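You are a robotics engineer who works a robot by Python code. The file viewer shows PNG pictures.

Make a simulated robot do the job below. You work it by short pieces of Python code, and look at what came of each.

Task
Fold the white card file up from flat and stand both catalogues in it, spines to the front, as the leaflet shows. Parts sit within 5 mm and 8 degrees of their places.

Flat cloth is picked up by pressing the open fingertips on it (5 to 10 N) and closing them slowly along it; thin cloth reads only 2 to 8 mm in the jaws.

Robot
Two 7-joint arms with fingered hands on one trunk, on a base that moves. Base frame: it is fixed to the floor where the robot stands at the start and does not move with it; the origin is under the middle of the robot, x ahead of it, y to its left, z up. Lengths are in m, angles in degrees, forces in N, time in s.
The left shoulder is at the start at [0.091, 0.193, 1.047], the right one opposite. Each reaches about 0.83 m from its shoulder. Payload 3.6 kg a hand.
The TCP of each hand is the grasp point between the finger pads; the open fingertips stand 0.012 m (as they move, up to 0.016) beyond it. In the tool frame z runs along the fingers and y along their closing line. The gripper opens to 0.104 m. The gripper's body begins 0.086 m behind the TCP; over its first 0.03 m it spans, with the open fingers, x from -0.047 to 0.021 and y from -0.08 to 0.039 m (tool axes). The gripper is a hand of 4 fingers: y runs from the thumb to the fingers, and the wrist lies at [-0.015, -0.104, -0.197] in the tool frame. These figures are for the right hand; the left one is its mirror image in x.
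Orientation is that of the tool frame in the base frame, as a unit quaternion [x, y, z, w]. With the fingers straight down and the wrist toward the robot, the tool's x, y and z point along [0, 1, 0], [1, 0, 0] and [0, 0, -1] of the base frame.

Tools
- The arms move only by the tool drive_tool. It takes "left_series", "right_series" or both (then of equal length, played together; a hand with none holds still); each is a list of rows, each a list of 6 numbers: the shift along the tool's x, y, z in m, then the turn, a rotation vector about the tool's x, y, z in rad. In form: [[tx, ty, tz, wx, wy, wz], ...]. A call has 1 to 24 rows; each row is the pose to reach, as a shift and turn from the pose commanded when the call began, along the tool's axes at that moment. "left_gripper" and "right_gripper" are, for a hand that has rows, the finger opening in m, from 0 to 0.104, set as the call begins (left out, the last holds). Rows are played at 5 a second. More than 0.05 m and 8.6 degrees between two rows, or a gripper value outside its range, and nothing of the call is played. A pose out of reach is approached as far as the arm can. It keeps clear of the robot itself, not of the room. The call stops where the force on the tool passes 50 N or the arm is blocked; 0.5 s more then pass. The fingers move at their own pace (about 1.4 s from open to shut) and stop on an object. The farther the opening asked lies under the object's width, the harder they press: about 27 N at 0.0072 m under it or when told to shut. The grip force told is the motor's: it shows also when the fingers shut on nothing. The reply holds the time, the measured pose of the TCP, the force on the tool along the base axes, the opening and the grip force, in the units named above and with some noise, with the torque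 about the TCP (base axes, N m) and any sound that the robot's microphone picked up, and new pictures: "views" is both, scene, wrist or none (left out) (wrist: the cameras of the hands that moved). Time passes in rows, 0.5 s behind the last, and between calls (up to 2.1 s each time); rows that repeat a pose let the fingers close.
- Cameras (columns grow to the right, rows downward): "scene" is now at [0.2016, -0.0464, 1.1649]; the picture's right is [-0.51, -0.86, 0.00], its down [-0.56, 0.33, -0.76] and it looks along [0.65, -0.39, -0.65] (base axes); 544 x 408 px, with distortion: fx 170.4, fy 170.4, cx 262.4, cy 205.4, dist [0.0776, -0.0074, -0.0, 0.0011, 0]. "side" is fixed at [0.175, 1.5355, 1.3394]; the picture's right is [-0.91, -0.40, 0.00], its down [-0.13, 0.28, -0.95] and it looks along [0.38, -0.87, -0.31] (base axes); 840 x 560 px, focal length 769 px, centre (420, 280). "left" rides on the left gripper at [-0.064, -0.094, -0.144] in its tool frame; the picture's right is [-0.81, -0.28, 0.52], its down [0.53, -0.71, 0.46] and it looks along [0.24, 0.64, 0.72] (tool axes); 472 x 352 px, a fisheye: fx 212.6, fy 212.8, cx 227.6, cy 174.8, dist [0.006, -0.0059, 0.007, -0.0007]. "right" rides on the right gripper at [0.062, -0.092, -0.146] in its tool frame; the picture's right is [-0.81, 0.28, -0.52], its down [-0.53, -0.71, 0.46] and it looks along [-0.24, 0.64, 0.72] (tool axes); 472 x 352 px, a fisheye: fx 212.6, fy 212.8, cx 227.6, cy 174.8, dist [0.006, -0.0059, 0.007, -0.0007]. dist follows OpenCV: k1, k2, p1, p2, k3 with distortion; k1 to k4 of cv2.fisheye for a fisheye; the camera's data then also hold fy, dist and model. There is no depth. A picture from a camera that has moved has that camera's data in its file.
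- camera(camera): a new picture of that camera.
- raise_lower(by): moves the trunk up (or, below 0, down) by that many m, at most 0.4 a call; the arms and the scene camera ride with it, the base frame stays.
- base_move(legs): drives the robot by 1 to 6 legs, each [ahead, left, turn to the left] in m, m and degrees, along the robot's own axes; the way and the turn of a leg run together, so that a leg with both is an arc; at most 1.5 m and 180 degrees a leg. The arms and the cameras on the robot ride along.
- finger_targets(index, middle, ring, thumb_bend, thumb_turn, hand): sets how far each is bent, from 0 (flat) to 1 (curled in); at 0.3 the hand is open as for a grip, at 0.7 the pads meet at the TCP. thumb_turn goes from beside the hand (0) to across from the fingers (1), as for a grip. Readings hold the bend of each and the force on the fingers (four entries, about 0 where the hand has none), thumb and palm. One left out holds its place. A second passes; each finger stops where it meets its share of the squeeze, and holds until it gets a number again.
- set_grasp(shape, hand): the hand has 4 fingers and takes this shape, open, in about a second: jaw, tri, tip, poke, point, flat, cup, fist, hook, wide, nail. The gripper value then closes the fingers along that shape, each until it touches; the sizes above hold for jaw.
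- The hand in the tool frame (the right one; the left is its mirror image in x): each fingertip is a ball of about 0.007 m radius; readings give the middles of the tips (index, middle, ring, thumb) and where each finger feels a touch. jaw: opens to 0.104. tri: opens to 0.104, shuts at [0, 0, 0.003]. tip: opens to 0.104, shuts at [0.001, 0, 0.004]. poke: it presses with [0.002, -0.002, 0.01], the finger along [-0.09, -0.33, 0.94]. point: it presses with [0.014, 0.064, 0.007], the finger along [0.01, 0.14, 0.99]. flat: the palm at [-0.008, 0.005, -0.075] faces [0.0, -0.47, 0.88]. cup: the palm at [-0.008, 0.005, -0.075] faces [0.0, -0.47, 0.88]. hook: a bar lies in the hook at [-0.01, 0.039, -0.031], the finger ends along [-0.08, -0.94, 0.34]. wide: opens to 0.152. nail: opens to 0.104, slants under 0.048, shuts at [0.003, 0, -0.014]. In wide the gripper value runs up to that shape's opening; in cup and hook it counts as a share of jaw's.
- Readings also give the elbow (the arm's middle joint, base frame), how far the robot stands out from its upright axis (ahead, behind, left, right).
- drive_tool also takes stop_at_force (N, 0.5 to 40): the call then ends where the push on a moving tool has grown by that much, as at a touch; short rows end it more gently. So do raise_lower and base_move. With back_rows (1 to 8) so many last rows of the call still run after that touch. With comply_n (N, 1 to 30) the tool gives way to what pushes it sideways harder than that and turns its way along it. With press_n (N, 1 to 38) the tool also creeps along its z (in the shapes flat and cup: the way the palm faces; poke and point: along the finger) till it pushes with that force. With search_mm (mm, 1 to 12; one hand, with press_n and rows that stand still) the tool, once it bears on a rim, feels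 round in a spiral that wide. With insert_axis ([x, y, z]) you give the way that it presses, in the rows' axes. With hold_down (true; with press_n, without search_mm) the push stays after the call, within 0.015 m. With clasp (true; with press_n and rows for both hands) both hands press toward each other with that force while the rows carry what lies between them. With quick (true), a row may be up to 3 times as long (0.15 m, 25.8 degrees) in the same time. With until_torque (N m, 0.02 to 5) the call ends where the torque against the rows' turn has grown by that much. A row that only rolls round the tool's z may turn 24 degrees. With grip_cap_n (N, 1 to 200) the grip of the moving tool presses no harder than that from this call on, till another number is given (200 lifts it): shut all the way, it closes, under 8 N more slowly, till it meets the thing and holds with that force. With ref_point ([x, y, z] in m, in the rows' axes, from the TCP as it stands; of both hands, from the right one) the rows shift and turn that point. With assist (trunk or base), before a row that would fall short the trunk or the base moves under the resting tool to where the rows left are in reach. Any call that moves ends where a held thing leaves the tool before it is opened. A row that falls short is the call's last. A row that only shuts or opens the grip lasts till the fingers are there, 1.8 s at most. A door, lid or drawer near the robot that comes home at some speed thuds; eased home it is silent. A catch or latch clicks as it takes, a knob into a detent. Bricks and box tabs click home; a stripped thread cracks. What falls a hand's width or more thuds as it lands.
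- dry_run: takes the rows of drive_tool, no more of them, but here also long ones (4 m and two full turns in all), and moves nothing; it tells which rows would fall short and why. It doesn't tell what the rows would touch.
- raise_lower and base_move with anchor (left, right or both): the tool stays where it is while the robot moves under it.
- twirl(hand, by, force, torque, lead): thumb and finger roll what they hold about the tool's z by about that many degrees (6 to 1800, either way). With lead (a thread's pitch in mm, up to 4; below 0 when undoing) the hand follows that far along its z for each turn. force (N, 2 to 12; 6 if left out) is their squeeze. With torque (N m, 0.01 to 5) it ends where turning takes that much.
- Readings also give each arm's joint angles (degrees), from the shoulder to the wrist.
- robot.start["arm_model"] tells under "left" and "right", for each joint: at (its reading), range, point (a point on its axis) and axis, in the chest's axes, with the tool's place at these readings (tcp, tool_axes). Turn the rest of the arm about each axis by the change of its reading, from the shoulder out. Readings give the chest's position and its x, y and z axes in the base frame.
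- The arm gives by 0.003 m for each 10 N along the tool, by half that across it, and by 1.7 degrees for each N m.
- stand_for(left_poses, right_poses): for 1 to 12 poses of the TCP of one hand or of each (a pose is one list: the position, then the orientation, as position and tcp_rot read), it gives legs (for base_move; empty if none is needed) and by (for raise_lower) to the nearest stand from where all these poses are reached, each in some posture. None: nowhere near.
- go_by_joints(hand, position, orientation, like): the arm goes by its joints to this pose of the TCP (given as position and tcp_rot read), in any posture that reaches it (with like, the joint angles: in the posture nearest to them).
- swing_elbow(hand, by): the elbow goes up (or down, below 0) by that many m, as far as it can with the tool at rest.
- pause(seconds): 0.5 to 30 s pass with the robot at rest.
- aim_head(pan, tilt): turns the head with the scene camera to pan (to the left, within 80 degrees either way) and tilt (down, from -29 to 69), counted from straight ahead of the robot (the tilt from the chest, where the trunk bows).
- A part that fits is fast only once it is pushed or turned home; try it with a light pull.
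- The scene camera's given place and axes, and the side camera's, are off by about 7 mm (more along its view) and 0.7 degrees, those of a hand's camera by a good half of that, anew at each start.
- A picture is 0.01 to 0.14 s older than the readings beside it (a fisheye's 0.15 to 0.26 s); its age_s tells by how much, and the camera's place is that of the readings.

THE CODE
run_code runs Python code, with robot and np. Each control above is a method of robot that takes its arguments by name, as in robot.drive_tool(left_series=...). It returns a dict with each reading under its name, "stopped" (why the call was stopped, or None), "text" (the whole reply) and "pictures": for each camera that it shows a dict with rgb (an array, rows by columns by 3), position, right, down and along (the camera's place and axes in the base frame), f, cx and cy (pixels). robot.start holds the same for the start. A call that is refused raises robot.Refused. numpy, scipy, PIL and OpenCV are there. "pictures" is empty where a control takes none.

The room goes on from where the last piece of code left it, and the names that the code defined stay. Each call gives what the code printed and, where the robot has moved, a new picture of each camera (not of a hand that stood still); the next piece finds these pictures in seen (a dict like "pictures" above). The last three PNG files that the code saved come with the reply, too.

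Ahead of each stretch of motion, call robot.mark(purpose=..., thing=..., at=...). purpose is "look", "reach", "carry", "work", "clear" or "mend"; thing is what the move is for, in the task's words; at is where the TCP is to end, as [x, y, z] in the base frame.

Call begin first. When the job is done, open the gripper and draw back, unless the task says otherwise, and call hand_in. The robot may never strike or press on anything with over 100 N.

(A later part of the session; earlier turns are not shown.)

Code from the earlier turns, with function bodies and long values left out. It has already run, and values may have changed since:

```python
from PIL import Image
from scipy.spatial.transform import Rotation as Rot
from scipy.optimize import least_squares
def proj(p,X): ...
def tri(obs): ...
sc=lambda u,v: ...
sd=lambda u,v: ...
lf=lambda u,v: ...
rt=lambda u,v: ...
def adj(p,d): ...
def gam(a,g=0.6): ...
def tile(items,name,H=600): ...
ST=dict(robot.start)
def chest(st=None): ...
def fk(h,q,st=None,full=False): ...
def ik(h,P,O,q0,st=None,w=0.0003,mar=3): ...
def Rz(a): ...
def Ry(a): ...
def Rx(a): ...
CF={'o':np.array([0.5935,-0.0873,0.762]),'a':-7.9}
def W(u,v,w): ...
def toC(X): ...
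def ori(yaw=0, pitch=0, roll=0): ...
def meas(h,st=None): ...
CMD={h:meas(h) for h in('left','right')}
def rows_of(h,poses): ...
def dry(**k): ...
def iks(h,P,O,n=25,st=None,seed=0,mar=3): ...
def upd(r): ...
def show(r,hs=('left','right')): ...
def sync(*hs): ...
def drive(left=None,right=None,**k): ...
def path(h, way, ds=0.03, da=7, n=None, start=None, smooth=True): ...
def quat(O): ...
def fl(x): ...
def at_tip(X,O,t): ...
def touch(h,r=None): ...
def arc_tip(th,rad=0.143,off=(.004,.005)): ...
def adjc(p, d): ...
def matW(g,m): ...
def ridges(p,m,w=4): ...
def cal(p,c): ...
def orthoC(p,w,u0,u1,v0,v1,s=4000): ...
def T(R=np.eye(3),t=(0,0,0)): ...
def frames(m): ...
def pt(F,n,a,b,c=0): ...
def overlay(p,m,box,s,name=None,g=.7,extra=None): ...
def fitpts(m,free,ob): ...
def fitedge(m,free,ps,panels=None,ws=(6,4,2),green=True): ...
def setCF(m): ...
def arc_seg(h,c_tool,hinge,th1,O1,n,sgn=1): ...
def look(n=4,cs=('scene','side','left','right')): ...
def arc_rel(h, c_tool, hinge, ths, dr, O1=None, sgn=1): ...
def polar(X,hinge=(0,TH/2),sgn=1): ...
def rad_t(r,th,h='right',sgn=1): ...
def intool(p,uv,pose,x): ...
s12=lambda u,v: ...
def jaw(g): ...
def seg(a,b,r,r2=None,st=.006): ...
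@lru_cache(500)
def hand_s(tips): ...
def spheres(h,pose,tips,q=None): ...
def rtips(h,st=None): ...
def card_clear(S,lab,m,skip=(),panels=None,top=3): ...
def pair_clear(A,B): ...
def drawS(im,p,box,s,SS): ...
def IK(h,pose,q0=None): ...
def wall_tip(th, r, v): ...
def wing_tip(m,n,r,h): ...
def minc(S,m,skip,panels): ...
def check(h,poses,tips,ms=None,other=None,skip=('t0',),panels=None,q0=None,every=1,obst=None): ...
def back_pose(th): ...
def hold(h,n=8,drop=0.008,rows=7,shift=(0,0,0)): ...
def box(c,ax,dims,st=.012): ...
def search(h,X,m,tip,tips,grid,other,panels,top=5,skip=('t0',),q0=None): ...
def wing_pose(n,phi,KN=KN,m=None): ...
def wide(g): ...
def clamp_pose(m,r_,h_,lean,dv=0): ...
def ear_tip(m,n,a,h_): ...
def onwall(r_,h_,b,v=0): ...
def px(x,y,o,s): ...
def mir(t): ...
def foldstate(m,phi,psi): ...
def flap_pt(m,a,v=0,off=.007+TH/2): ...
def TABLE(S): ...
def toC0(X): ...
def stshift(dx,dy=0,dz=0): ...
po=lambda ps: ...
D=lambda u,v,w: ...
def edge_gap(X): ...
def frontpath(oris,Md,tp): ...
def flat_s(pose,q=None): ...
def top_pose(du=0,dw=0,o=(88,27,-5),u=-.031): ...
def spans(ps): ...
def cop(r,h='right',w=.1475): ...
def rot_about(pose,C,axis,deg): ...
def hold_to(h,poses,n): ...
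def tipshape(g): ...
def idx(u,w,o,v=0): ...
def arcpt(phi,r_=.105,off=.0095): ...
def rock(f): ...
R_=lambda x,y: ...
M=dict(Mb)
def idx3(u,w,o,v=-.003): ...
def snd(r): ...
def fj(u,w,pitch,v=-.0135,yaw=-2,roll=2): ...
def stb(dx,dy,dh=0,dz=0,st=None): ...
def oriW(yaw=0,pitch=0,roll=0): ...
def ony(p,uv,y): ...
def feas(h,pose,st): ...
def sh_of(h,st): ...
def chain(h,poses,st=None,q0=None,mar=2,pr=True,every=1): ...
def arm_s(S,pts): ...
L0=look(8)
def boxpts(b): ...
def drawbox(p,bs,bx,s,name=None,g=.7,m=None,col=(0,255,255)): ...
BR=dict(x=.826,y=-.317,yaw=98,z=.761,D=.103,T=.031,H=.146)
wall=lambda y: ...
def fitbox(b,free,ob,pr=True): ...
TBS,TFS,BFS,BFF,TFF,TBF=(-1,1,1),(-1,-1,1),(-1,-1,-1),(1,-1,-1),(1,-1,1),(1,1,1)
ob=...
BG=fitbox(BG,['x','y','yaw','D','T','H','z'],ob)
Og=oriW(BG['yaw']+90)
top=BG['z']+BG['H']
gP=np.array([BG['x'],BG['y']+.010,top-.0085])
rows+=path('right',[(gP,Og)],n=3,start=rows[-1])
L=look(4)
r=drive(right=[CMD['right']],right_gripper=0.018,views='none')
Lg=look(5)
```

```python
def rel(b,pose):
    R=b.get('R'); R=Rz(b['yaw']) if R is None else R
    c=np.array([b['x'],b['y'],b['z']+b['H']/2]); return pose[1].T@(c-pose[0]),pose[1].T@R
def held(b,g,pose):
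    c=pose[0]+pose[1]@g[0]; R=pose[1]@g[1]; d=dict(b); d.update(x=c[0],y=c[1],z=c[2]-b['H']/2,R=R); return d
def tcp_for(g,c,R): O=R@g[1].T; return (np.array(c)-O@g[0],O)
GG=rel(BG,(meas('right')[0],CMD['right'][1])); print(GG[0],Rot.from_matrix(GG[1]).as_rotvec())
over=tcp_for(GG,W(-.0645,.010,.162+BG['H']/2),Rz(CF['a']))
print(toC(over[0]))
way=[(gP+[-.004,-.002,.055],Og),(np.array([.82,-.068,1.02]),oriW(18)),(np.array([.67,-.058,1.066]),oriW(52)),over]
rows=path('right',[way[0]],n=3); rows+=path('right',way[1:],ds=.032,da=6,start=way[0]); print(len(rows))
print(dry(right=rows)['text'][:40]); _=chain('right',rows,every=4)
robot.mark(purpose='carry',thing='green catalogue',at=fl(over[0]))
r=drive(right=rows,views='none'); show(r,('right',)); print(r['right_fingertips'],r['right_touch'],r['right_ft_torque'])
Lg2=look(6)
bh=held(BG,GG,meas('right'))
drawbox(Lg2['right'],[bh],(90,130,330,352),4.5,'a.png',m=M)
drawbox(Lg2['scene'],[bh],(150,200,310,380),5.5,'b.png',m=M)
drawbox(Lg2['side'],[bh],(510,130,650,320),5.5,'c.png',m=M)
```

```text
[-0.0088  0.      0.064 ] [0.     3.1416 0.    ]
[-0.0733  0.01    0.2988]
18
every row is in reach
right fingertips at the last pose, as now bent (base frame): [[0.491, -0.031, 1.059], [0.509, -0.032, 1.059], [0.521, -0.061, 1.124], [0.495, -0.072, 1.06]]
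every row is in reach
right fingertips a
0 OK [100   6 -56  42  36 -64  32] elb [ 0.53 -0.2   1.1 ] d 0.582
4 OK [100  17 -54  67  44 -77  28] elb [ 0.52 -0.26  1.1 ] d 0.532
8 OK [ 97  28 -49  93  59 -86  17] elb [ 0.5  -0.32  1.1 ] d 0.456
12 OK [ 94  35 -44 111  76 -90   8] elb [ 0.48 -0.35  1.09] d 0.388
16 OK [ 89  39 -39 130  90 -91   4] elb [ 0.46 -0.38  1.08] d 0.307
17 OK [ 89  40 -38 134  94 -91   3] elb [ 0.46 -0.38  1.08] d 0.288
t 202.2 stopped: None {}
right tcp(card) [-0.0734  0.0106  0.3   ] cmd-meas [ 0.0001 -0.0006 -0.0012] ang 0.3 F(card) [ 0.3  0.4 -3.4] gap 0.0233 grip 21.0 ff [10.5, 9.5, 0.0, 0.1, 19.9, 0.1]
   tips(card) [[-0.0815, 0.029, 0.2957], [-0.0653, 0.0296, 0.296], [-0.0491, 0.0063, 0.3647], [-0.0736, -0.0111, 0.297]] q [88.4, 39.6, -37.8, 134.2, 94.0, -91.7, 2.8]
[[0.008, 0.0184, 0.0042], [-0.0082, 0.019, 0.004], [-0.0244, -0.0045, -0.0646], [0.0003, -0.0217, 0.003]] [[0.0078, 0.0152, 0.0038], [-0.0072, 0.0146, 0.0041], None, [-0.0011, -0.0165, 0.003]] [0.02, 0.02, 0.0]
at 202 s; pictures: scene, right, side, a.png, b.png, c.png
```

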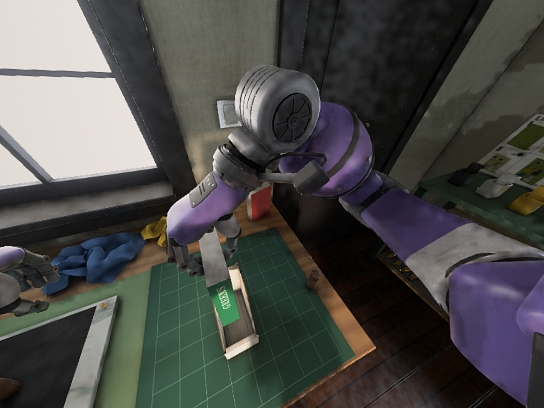

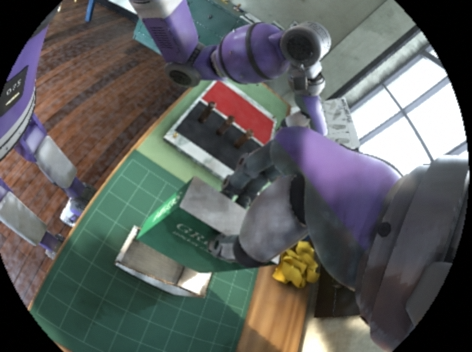

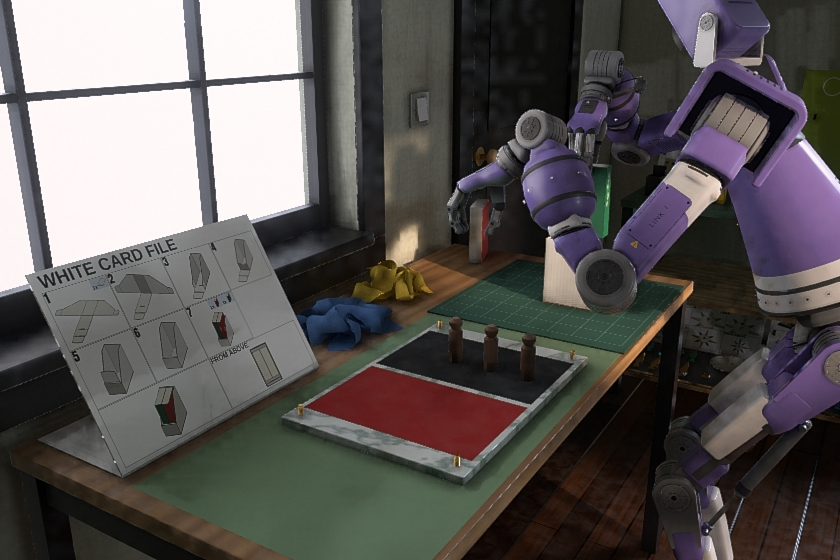

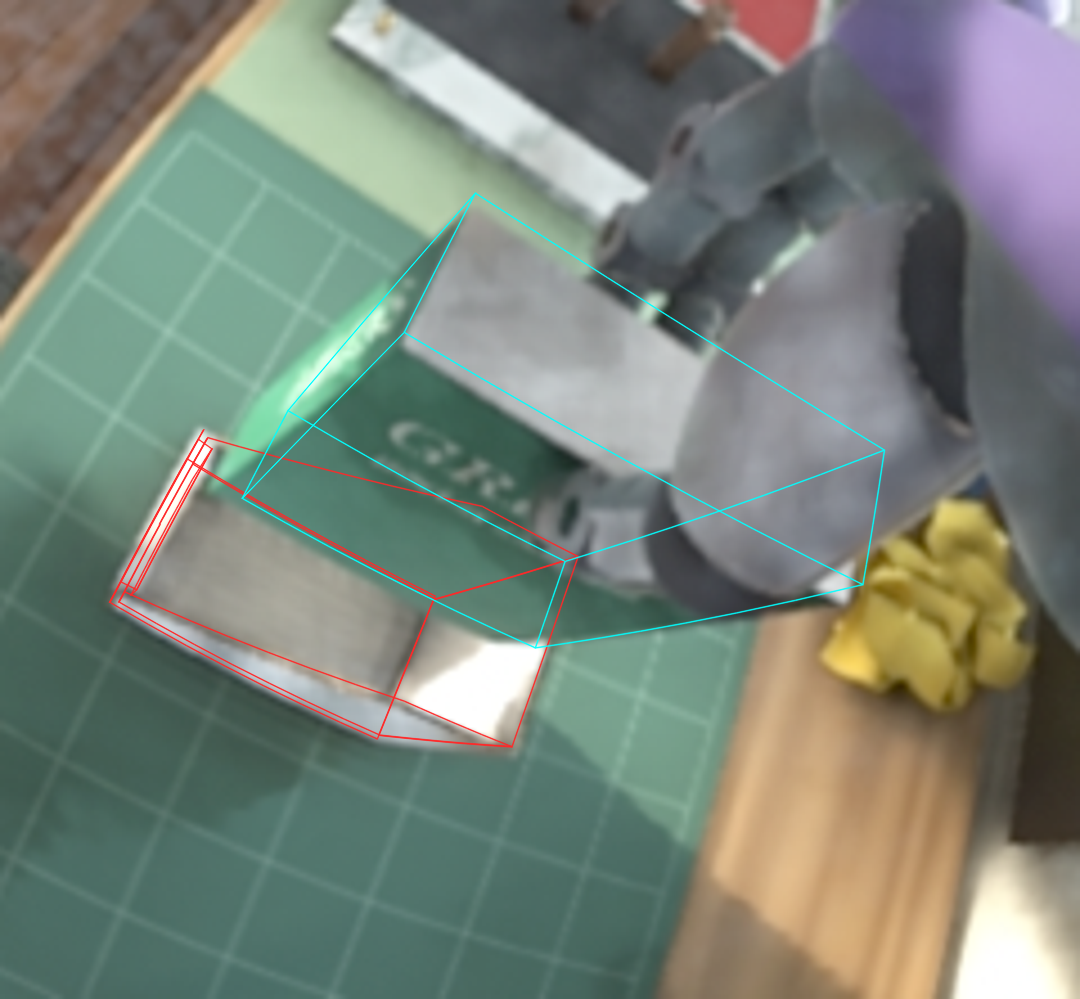

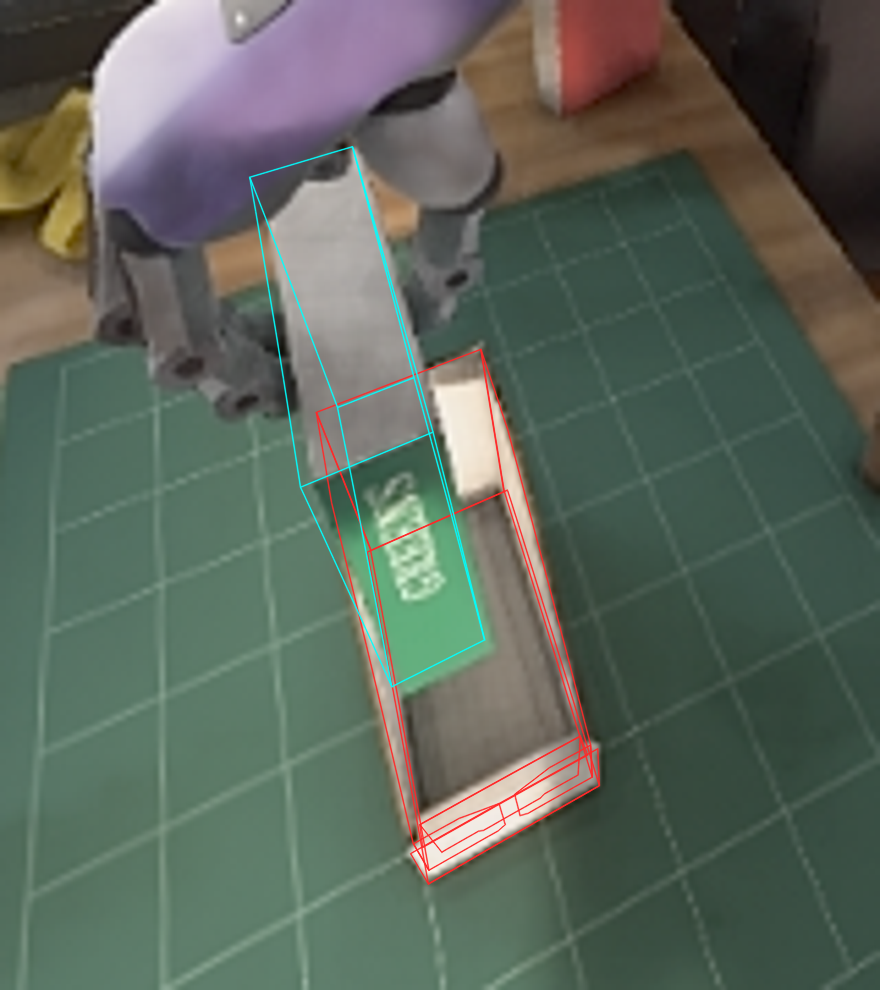

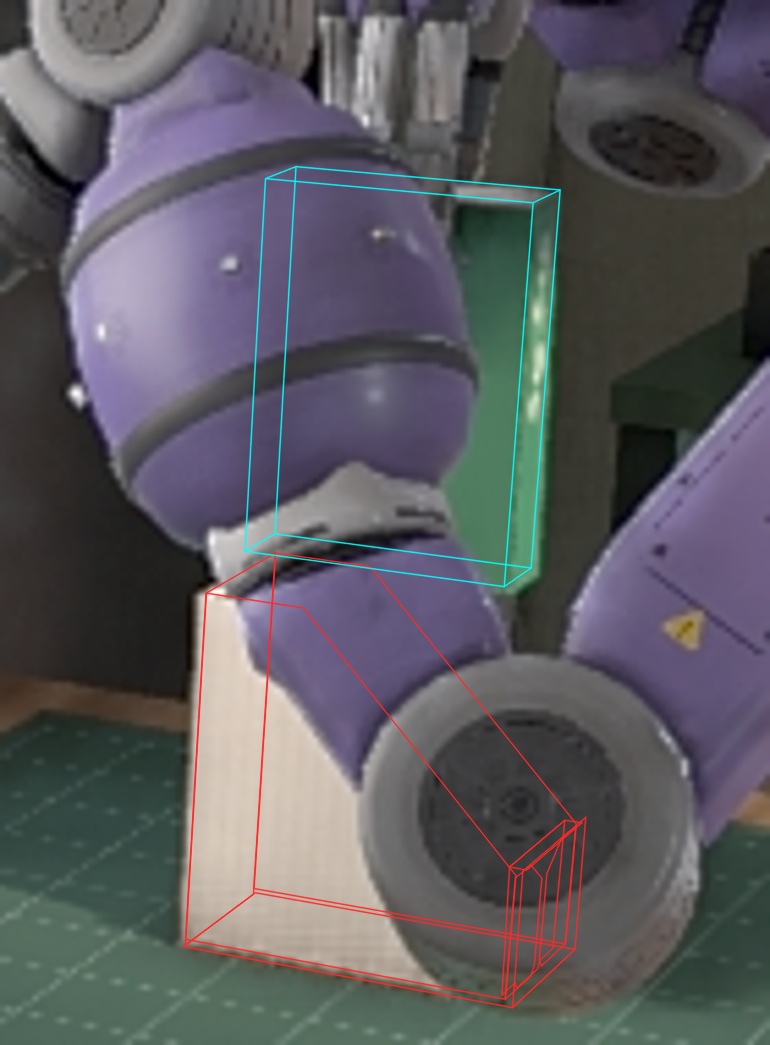

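```python
drawbox(Lg2['right'],[],(125,165,235,285),9,'a.png',g=.6)
drawbox(Lg2['scene'],[],(190,255,260,335),13,'b.png',g=.7)
drawbox(Lg2['side'],[],(580,155,625,245),11,'c.png',g=.6)
```

```text
at 202 s; pictures: a.png, b.png, c.png
```

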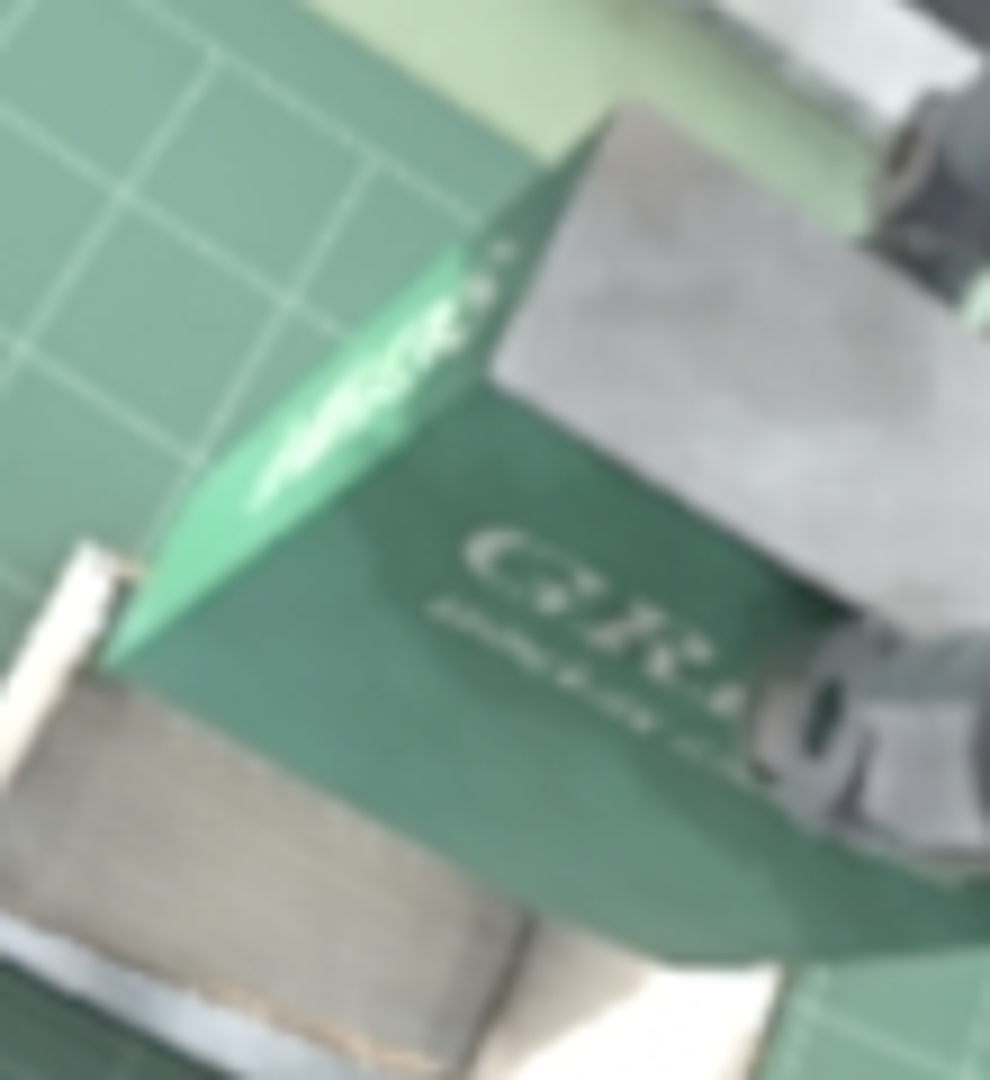

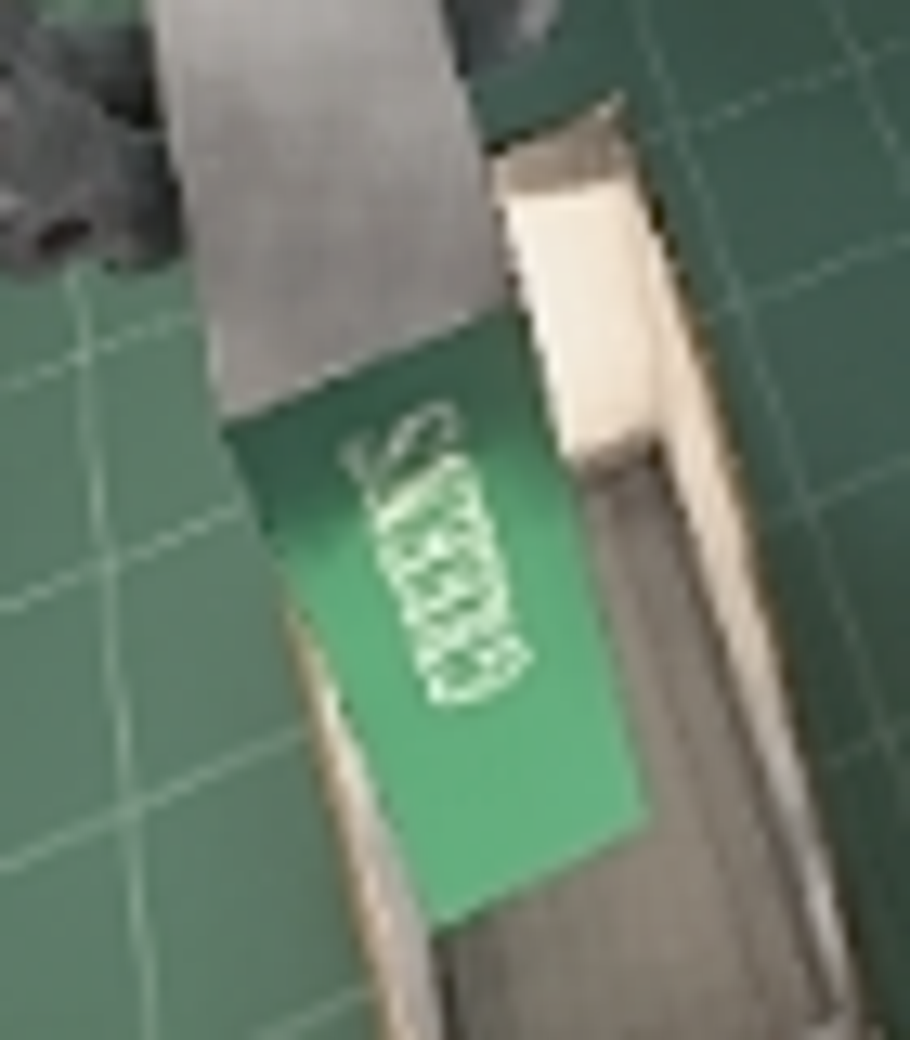

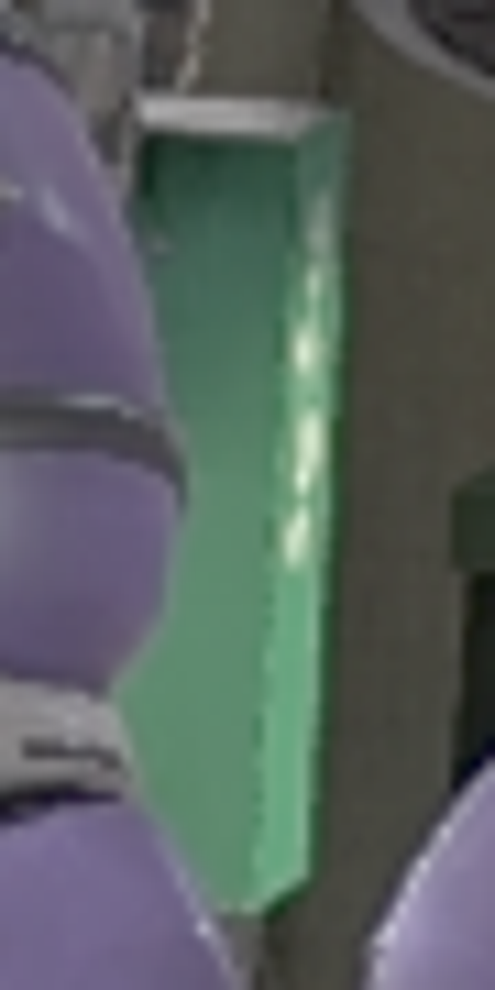

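```python
def fit6(b,ob,dims=(),lines=(),pr=True):
    R0=b.get('R'); R0=Rz(b['yaw']) if R0 is None else R0
    def mk(v):
        d=dict(b); d.update(zip(dims,map(float,v[6:]))); d.update(x=b['x']+v[0],y=b['y']+v[1],z=b['z']+v[2],R=Rot.from_rotvec(v[3:6]).as_matrix()@R0); return d
    def res(v):
        C=boxpts(mk(v)); o=[proj(p,C[k])[0]-uv for p,k,uv in ob]
        for p,k1,k2,uv in lines:
            Q=proj(p,np.linspace(C[k1],C[k2],40)); i=min(np.linalg.norm(Q-uv,axis=1).argmin(),38); t=Q[i+1]-Q[i]; t/=np.linalg.norm(t); e=uv-Q[i]; o.append([t[0]*e[1]-t[1]*e[0]])
        return np.concatenate(o)
    o=least_squares(res,[0]*6+[b[k] for k in dims],x_scale=[.001]*3+[.01]*3+[.001]*len(dims),loss='soft_l1',f_scale=.7)
    if pr: print('res',o.fun.round(1))
    return mk(o.x)
def tell(b):
    R=b.get('R'); R=Rz(b['yaw']) if R is None else R
    print('centre(card)',toC(np.array([b['x'],b['y'],b['z']+b['H']/2])),'rot about u,v,w',np.degrees(Rot.from_matrix(Rz(CF['a']).T@R).as_rotvec()).round(1),'dims',[round(b[k],4) for k in 'DTH'])
    C=boxpts(b); print('  bottom',[toC(C[k]).round(4).tolist() for k in C if k[2]<0]); print('  top',[toC(C[k]).round(4).tolist() for k in C if k[2]>0])
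BBS=(-1,1,-1); BBF=(1,1,-1)
ob=[(Lg2['right'],k,px(*uv,(125,165),9)) for k,uv in((TBS,(625,97)),(TFS,(487,380)),(BFS,(102,668)),(BFF,(672,965)),(BBS,(192,492)))]
ob+=[(Lg2['scene'],k,px(*uv,(190,255),13)) for k,uv in((TBS,(221,425)),(TFS,(517,303)),(BBS,(434,930)),(BFS,(652,820)))]
ob+=[(Lg2['side'],k,px(*uv,(580,155),11)) for k,uv in((TBS,(298,138)),(TFS,(349,110)),(BBS,(250,915)),(BFS,(308,880)))]
tell(bh); b1=fit6(bh,ob,dims=('T',)); tell(b1)
b2=fit6(bh,ob[:5]); tell(b2)
b3=fit6(bh,ob[5:],dims=('T',)); tell(b3)
drawbox(Lg2['right'],[b1],(90,130,330,352),4.5,'a.png',m=M)
drawbox(Lg2['scene'],[b1],(150,200,310,380),5.5,'b.png',m=M)
```

```text
centre(card) [-0.0645  0.0105  0.236 ] rot about u,v,w [-0.1 -0.1  0.3] dims [0.1038, 0.0319, 0.1455]
  bottom [[-0.1161, -0.0058, 0.1632], [-0.1163, 0.0261, 0.1631], [-0.0123, -0.0053, 0.1634], [-0.0125, 0.0266, 0.1633]]
  top [[-0.1164, -0.0055, 0.3086], [-0.1166, 0.0264, 0.3086], [-0.0126, -0.0051, 0.3088], [-0.0128, 0.0269, 0.3088]]
res [-0.2  0.5 -0.1 -0.   1.5 -0.   1.9  0.4  1.5  0.3 -0.5  0.4  0.1 -0.2  0.3  3.   0.2  2.6 -0.3  0.1 -0.2  0.3  3.  -0.5  2.4 -0.7]
centre(card) [-0.0681  0.009   0.2309] rot about u,v,w [-0.2  3.4  0.9] dims [0.1038, 0.0315, 0.1455]
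  bottom [[-0.124, -0.0078, 0.1614], [-0.1244, 0.0237, 0.1613], [-0.0204, -0.0062, 0.1553], [-0.0208, 0.0252, 0.1552]]
  top [[-0.1154, -0.0072, 0.3066], [-0.1159, 0.0243, 0.3065], [-0.0118, -0.0057, 0.3005], [-0.0123, 0.0258, 0.3004]]
res [-0.2  0.1  0.2 -0.1 -0.1 -0.1  0.2  0.2 -0.  -0.1]
centre(card) [-0.0691  0.0093  0.2296] rot about u,v,w [-0.7  4.2  1.2] dims [0.1038, 0.0319, 0.1455]
  bottom [[-0.1258, -0.0087, 0.1611], [-0.1265, 0.0232, 0.1607], [-0.0223, -0.0065, 0.1535], [-0.023, 0.0254, 0.1531]]
  top [[-0.1152, -0.0068, 0.3061], [-0.1159, 0.0251, 0.3057], [-0.0117, -0.0046, 0.2985], [-0.0124, 0.0273, 0.2981]]
res [-0.   0.2  0.3  0.1 -0.1 -0.3 -0.5 -0.  -0.4  0.3 -0.2  0.6  0.6 -0.5  0.1 -0.6]
centre(card) [-0.0655  0.0079  0.2319] rot about u,v,w [-0.2  1.4 -0.1] dims [0.1038, 0.0311, 0.1455]
  bottom [[-0.1192, -0.0079, 0.1606], [-0.1192, 0.0233, 0.1605], [-0.0155, -0.008, 0.158], [-0.0154, 0.0232, 0.1579]]
  top [[-0.1156, -0.0074, 0.306], [-0.1156, 0.0237, 0.3059], [-0.0119, -0.0075, 0.3034], [-0.0118, 0.0236, 0.3033]]
at 202 s; pictures: a.png, b.png
```

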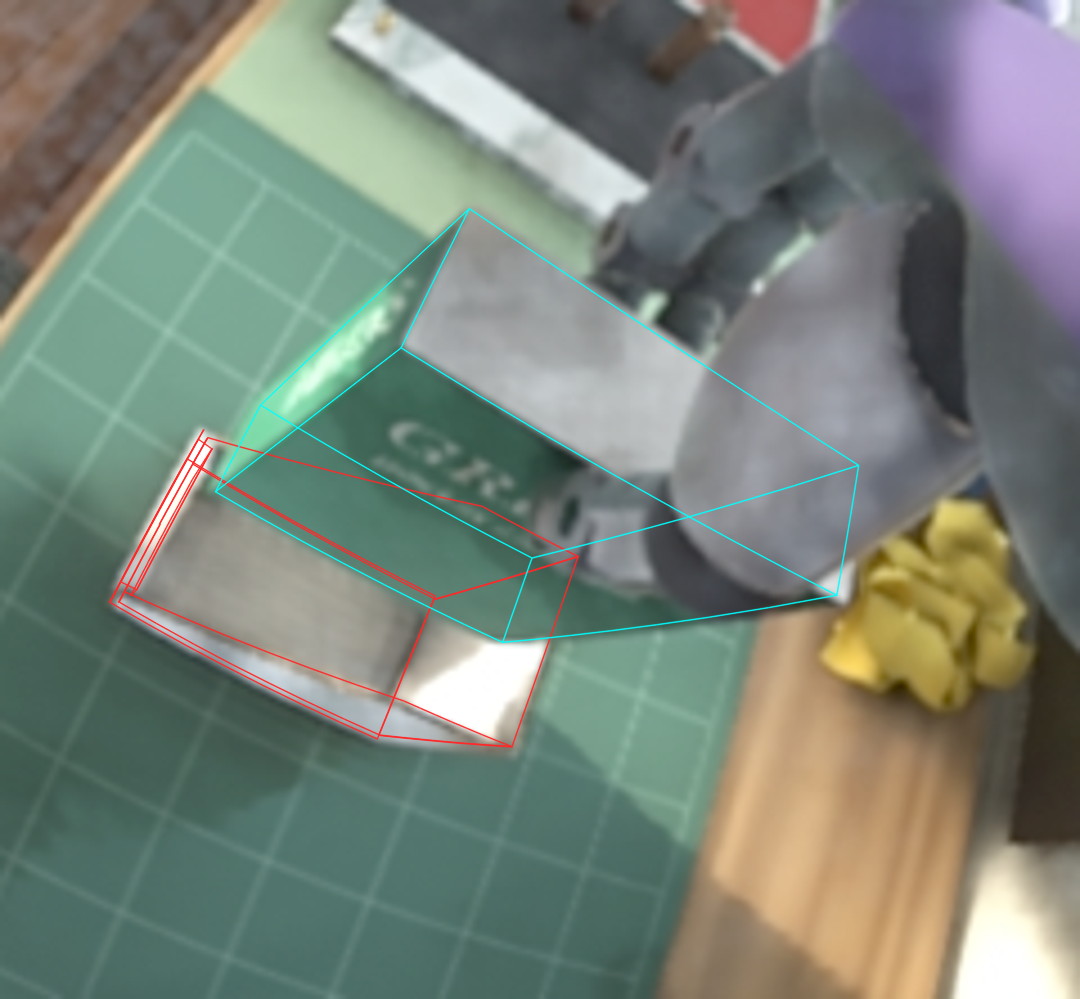

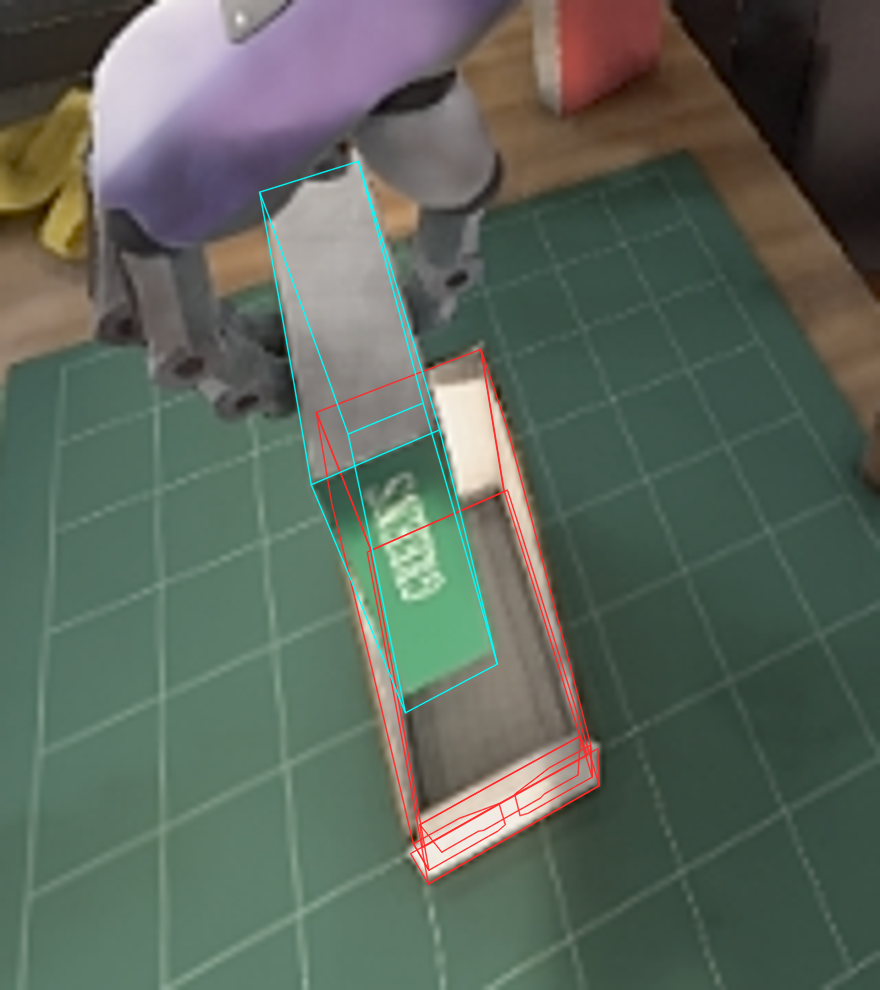

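```python
for c in ('scene','right','side'):
    rr=robot.camera(camera=c); p=rr['pictures'][c]; print(c,rr.get('time_s'),{k:v for k,v in p.items() if k not in('rgb',)})
Lg3=look(4)
A=drawbox(Lg3['right'],[b3],(125,165,235,285),5,None,g=.6); B=drawbox(Lg2['right'],[b3],(125,165,235,285),5,None,g=.6)
Image.fromarray(np.hstack([B,A])).save('a.png')
A=drawbox(Lg3['scene'],[b3],(190,255,260,335),7.5,None); B=drawbox(Lg2['scene'],[b3],(190,255,260,335),7.5,None)
Image.fromarray(np.hstack([B,A])).save('b.png')
A=drawbox(Lg3['side'],[b3],(580,155,625,245),10,None); B=drawbox(Lg2['side'],[b3],(580,155,625,245),10,None)
Image.fromarray(np.hstack([B,A])).save('c.png')
```

```text
scene None {'position': array([ 0.3254, -0.0464,  1.3026]), 'right': array([-0.5117, -0.8592,  0.0002]), 'down': array([-0.5604,  0.3336, -0.7581]), 'along': array([ 0.6513, -0.388 , -0.6521]), 'f': 170.4, 'cx': 262.4, 'cy': 205.4, 'fy': 170.4, 'dist': array([ 0.0776, -0.0074, -0.    ,  0.0011,  0.    ]), 'model': 'radial', 'age_s': 0.052}
right None {'position': array([ 0.4241, -0.1356,  1.2094]), 'right': array([0.8372, 0.1747, 0.5183]), 'down': array([ 0.441 , -0.7761, -0.4508]), 'along': array([ 0.3235,  0.606 , -0.7267]), 'f': 212.6, 'cx': 227.6, 'cy': 174.8, 'fy': 212.8, 'dist': array([ 0.006 , -0.0059,  0.007 , -0.0007]), 'model': 'fisheye', 'age_s': 0.201}
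side None {'position': array([0.175 , 1.5355, 1.3394]), 'right': array([-0.9148, -0.4039,  0.    ]), 'down': array([-0.1251,  0.2833, -0.9509]), 'along': array([ 0.3841, -0.8698, -0.3096]), 'f': 769.3, 'cx': 420.0, 'cy': 280.0, 'age_s': 0.078}
at 202 s; pictures: a.png, b.png, c.png
```

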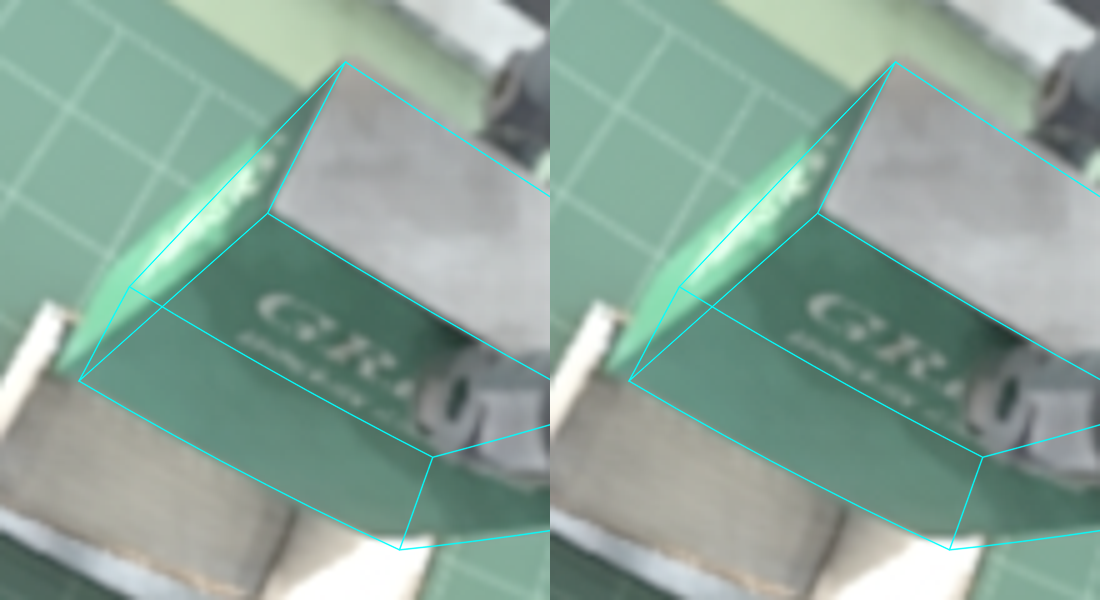

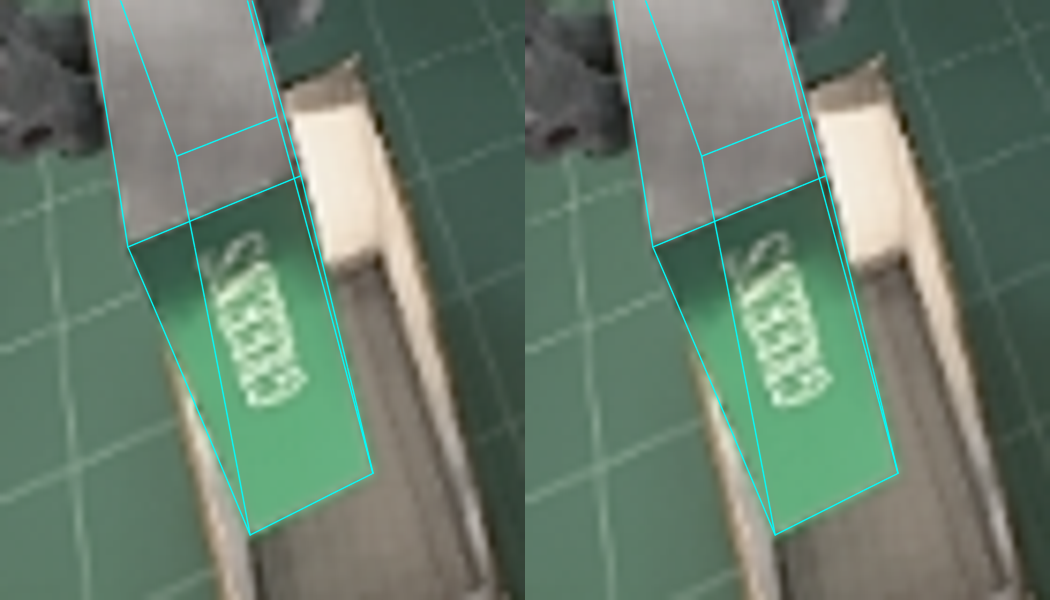

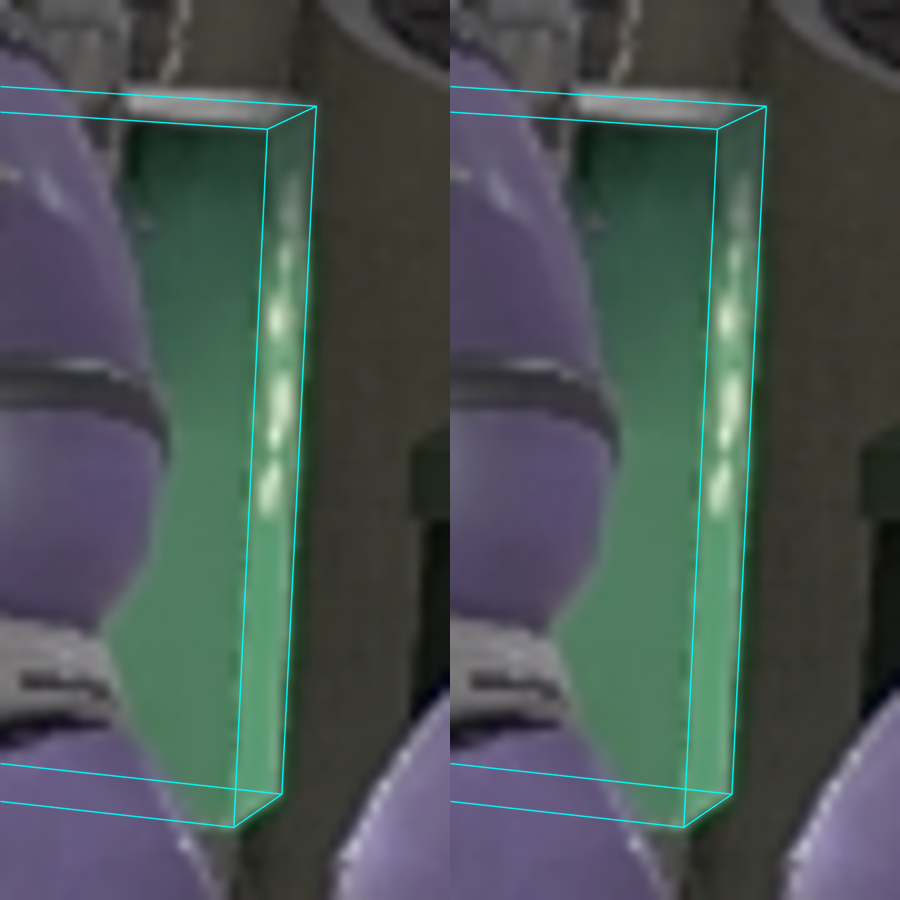

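```python
c=W(-.0664,.0083,.2315); bm=dict(b3); bm.update(x=c[0],y=c[1],z=c[2]-BG['H']/2,T=.0315,R=Rz(CF['a']+.3)@Ry(2.1))
GG=rel(bm,meas('right'))
R0=Rz(CF['a'])
a=tcp_for(GG,W(-.0640,.012,.125+BG['H']/2),R0); b=tcp_for(GG,W(-.0640,.0155,.020+BG['H']/2),R0)
rows=path('right',[a],n=3)+path('right',[b],n=5,start=a)
rows=rows[:-1]+path('right',[b],n=2,start=rows[-2])
robot.mark(purpose='carry',thing='green catalogue',at=fl(b[0]))
r=drive(right=rows,right_gripper=0.0,views='none'); show(r,('right',)); print(r['right_fingertips'],r['right_touch'],r['right_ft_torque'])
Lg4=look(5)
bh=held(bm,GG,meas('right')); tell(bh)
drawbox(Lg4['right'],[bh],(100,160,300,340),5.4,'a.png',m=M)
drawbox(Lg4['scene'],[bh],(190,250,280,370),9,'b.png',m=M)
drawbox(Lg4['side'],[bh],(530,190,650,320),7,'c.png',m=M)
```

```text
t 204.4 stopped: None {}
right tcp(card) [-0.073   0.0162  0.1614] cmd-meas [-0.0005  0.0016 -0.0005] ang 0.3 F(card) [-0.5  0.7 -3.7] gap 0.0216 grip 26.9 ff [13.8, 12.5, 0.0, 0.0, 26.2, 0.0]
   tips(card) [[-0.0825, 0.0356, 0.1576], [-0.0647, 0.0352, 0.1576], [-0.0508, 0.0119, 0.2268], [-0.0727, -0.0049, 0.1589]] q [67.2, 44.4, -47.5, 136.0, 71.4, -78.2, -9.6]
[[0.0096, 0.0194, 0.0034], [-0.0082, 0.019, 0.004], [-0.0244, -0.0045, -0.0646], [-0.0002, -0.0211, 0.0025]] [[0.0089, 0.0152, 0.0047], [-0.0084, 0.0146, 0.0034], None, [0.0006, -0.0169, 0.0033]] [0.01, 0.03, 0.03]
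centre(card) [-0.0638  0.0139  0.0932] rot about u,v,w [-0.   0.3  0.2] dims [0.1038, 0.0315, 0.1455]
  bottom [[-0.116, -0.002, 0.0207], [-0.1161, 0.0295, 0.0207], [-0.0122, -0.0017, 0.0202], [-0.0123, 0.0298, 0.0202]]
  top [[-0.1153, -0.002, 0.1661], [-0.1154, 0.0295, 0.1661], [-0.0116, -0.0017, 0.1656], [-0.0117, 0.0298, 0.1656]]
at 204 s; pictures: scene, right, side, a.png, b.png, c.png
```

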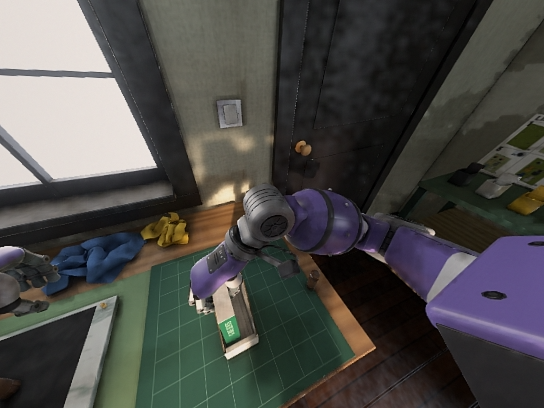

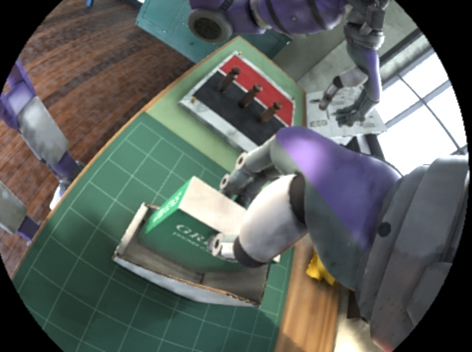

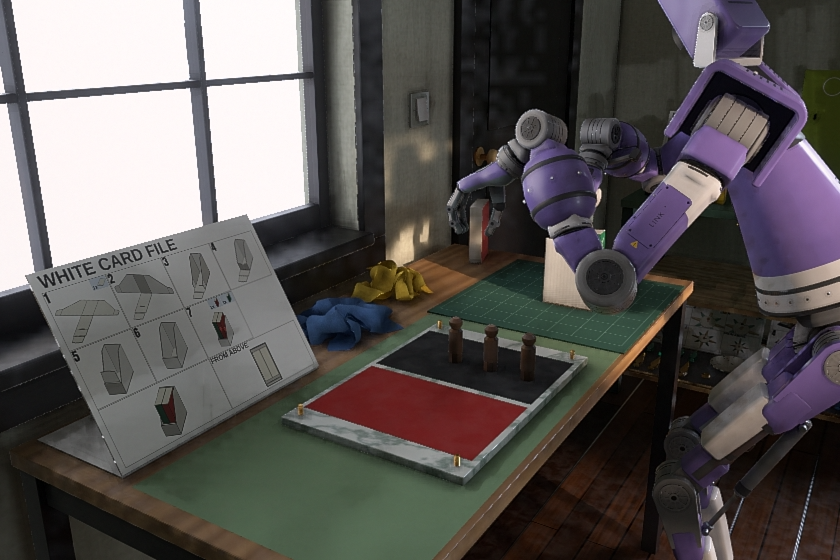

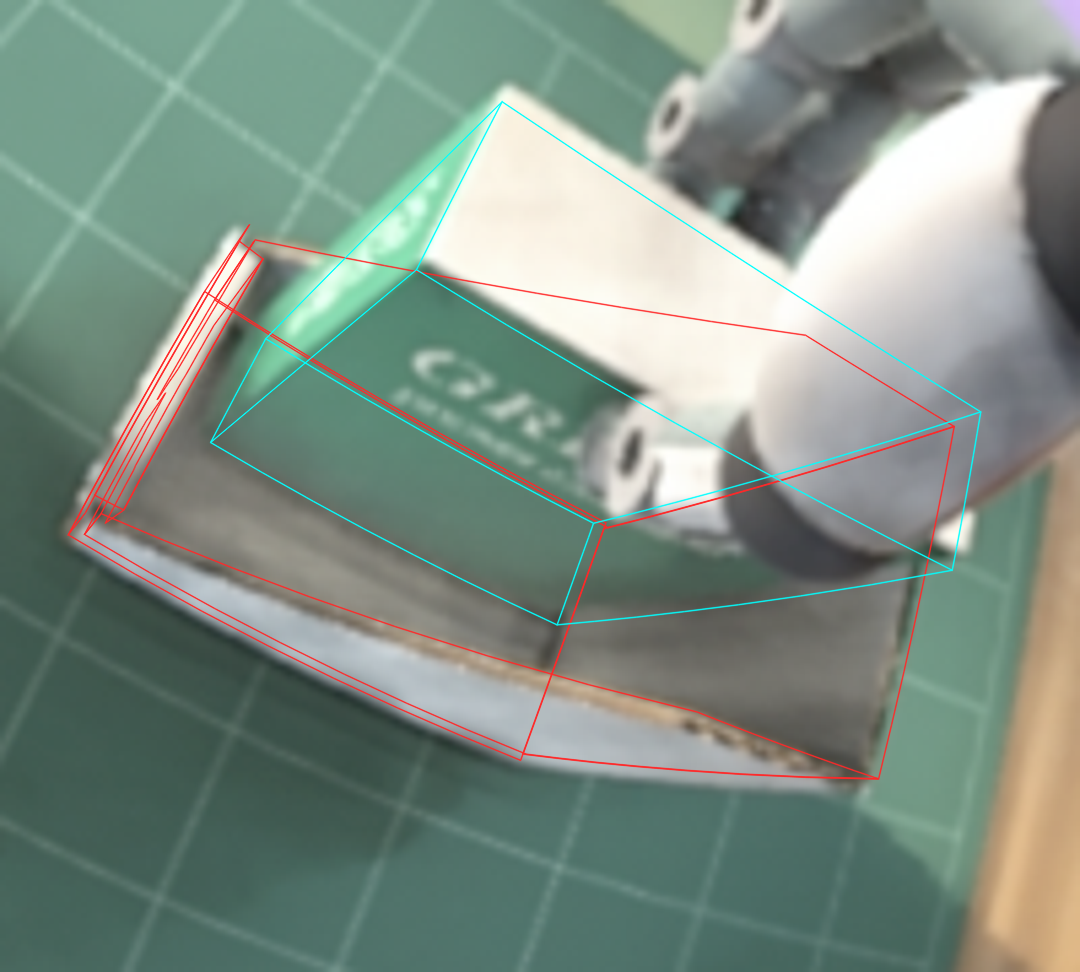

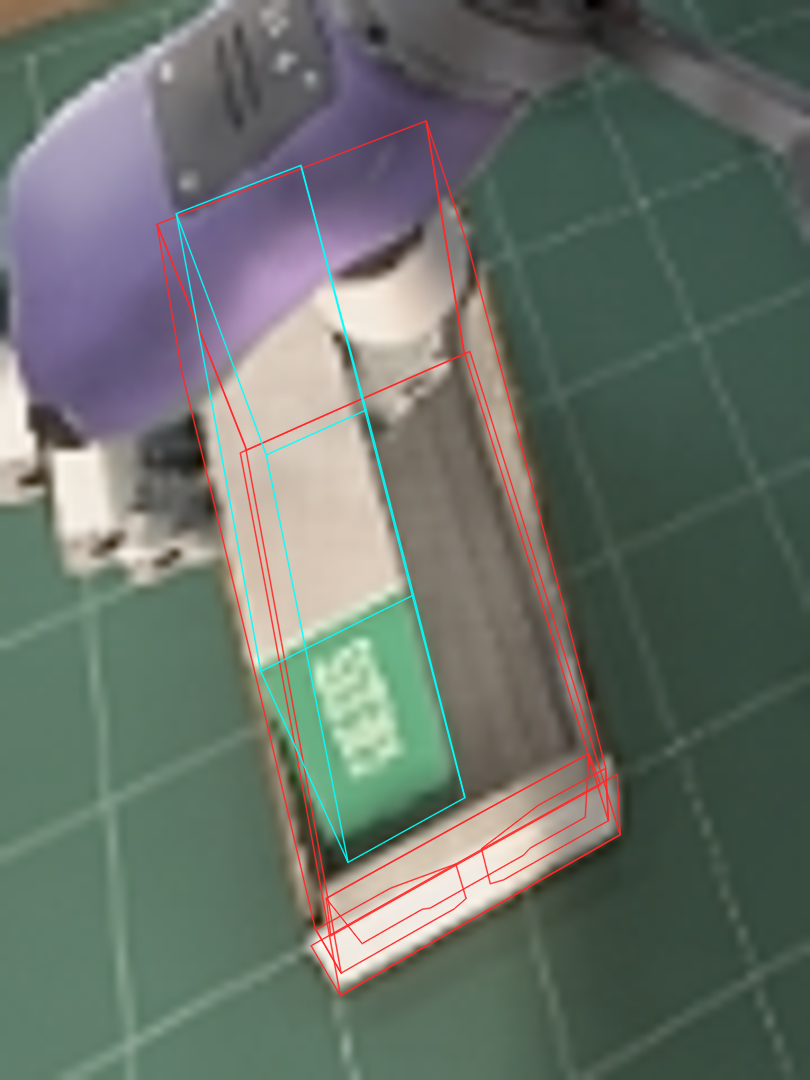

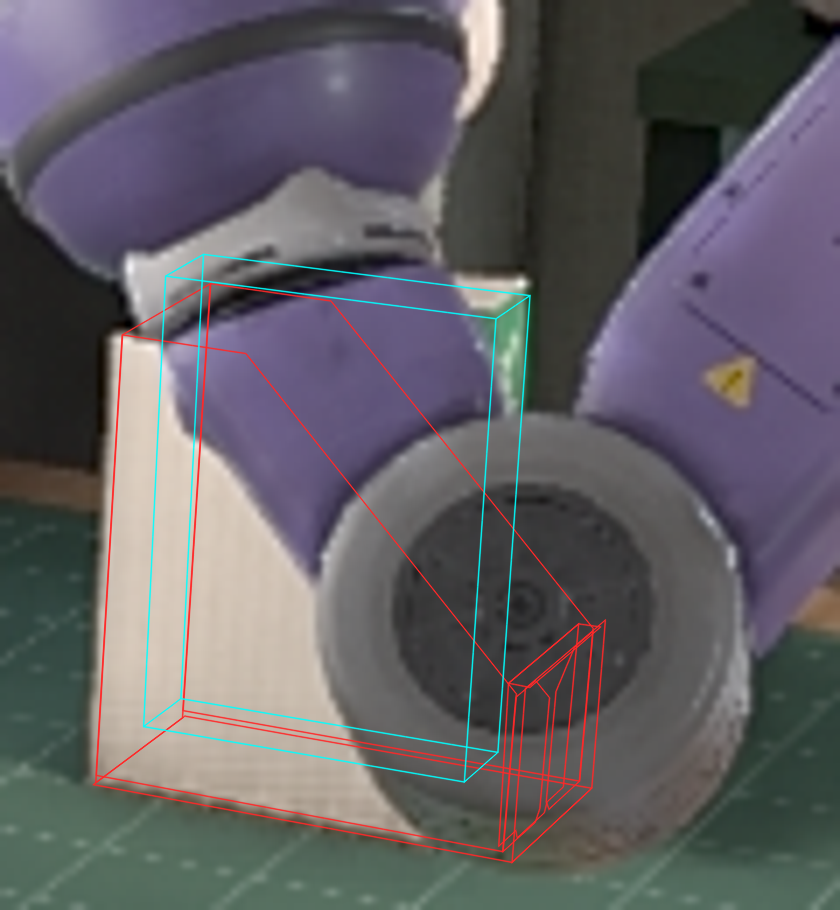

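```python
drawbox(Lg4['right'],[],(105,168,285,318),6,'a.png',g=.55)
drawbox(Lg4['scene'],[],(205,285,270,365),13,'b.png',g=.6)
drawbox(Lg4['left'],[],(400,120,472,280),6,'c.png',g=.6)
```

```text
at 204 s; pictures: a.png, b.png, c.png
```

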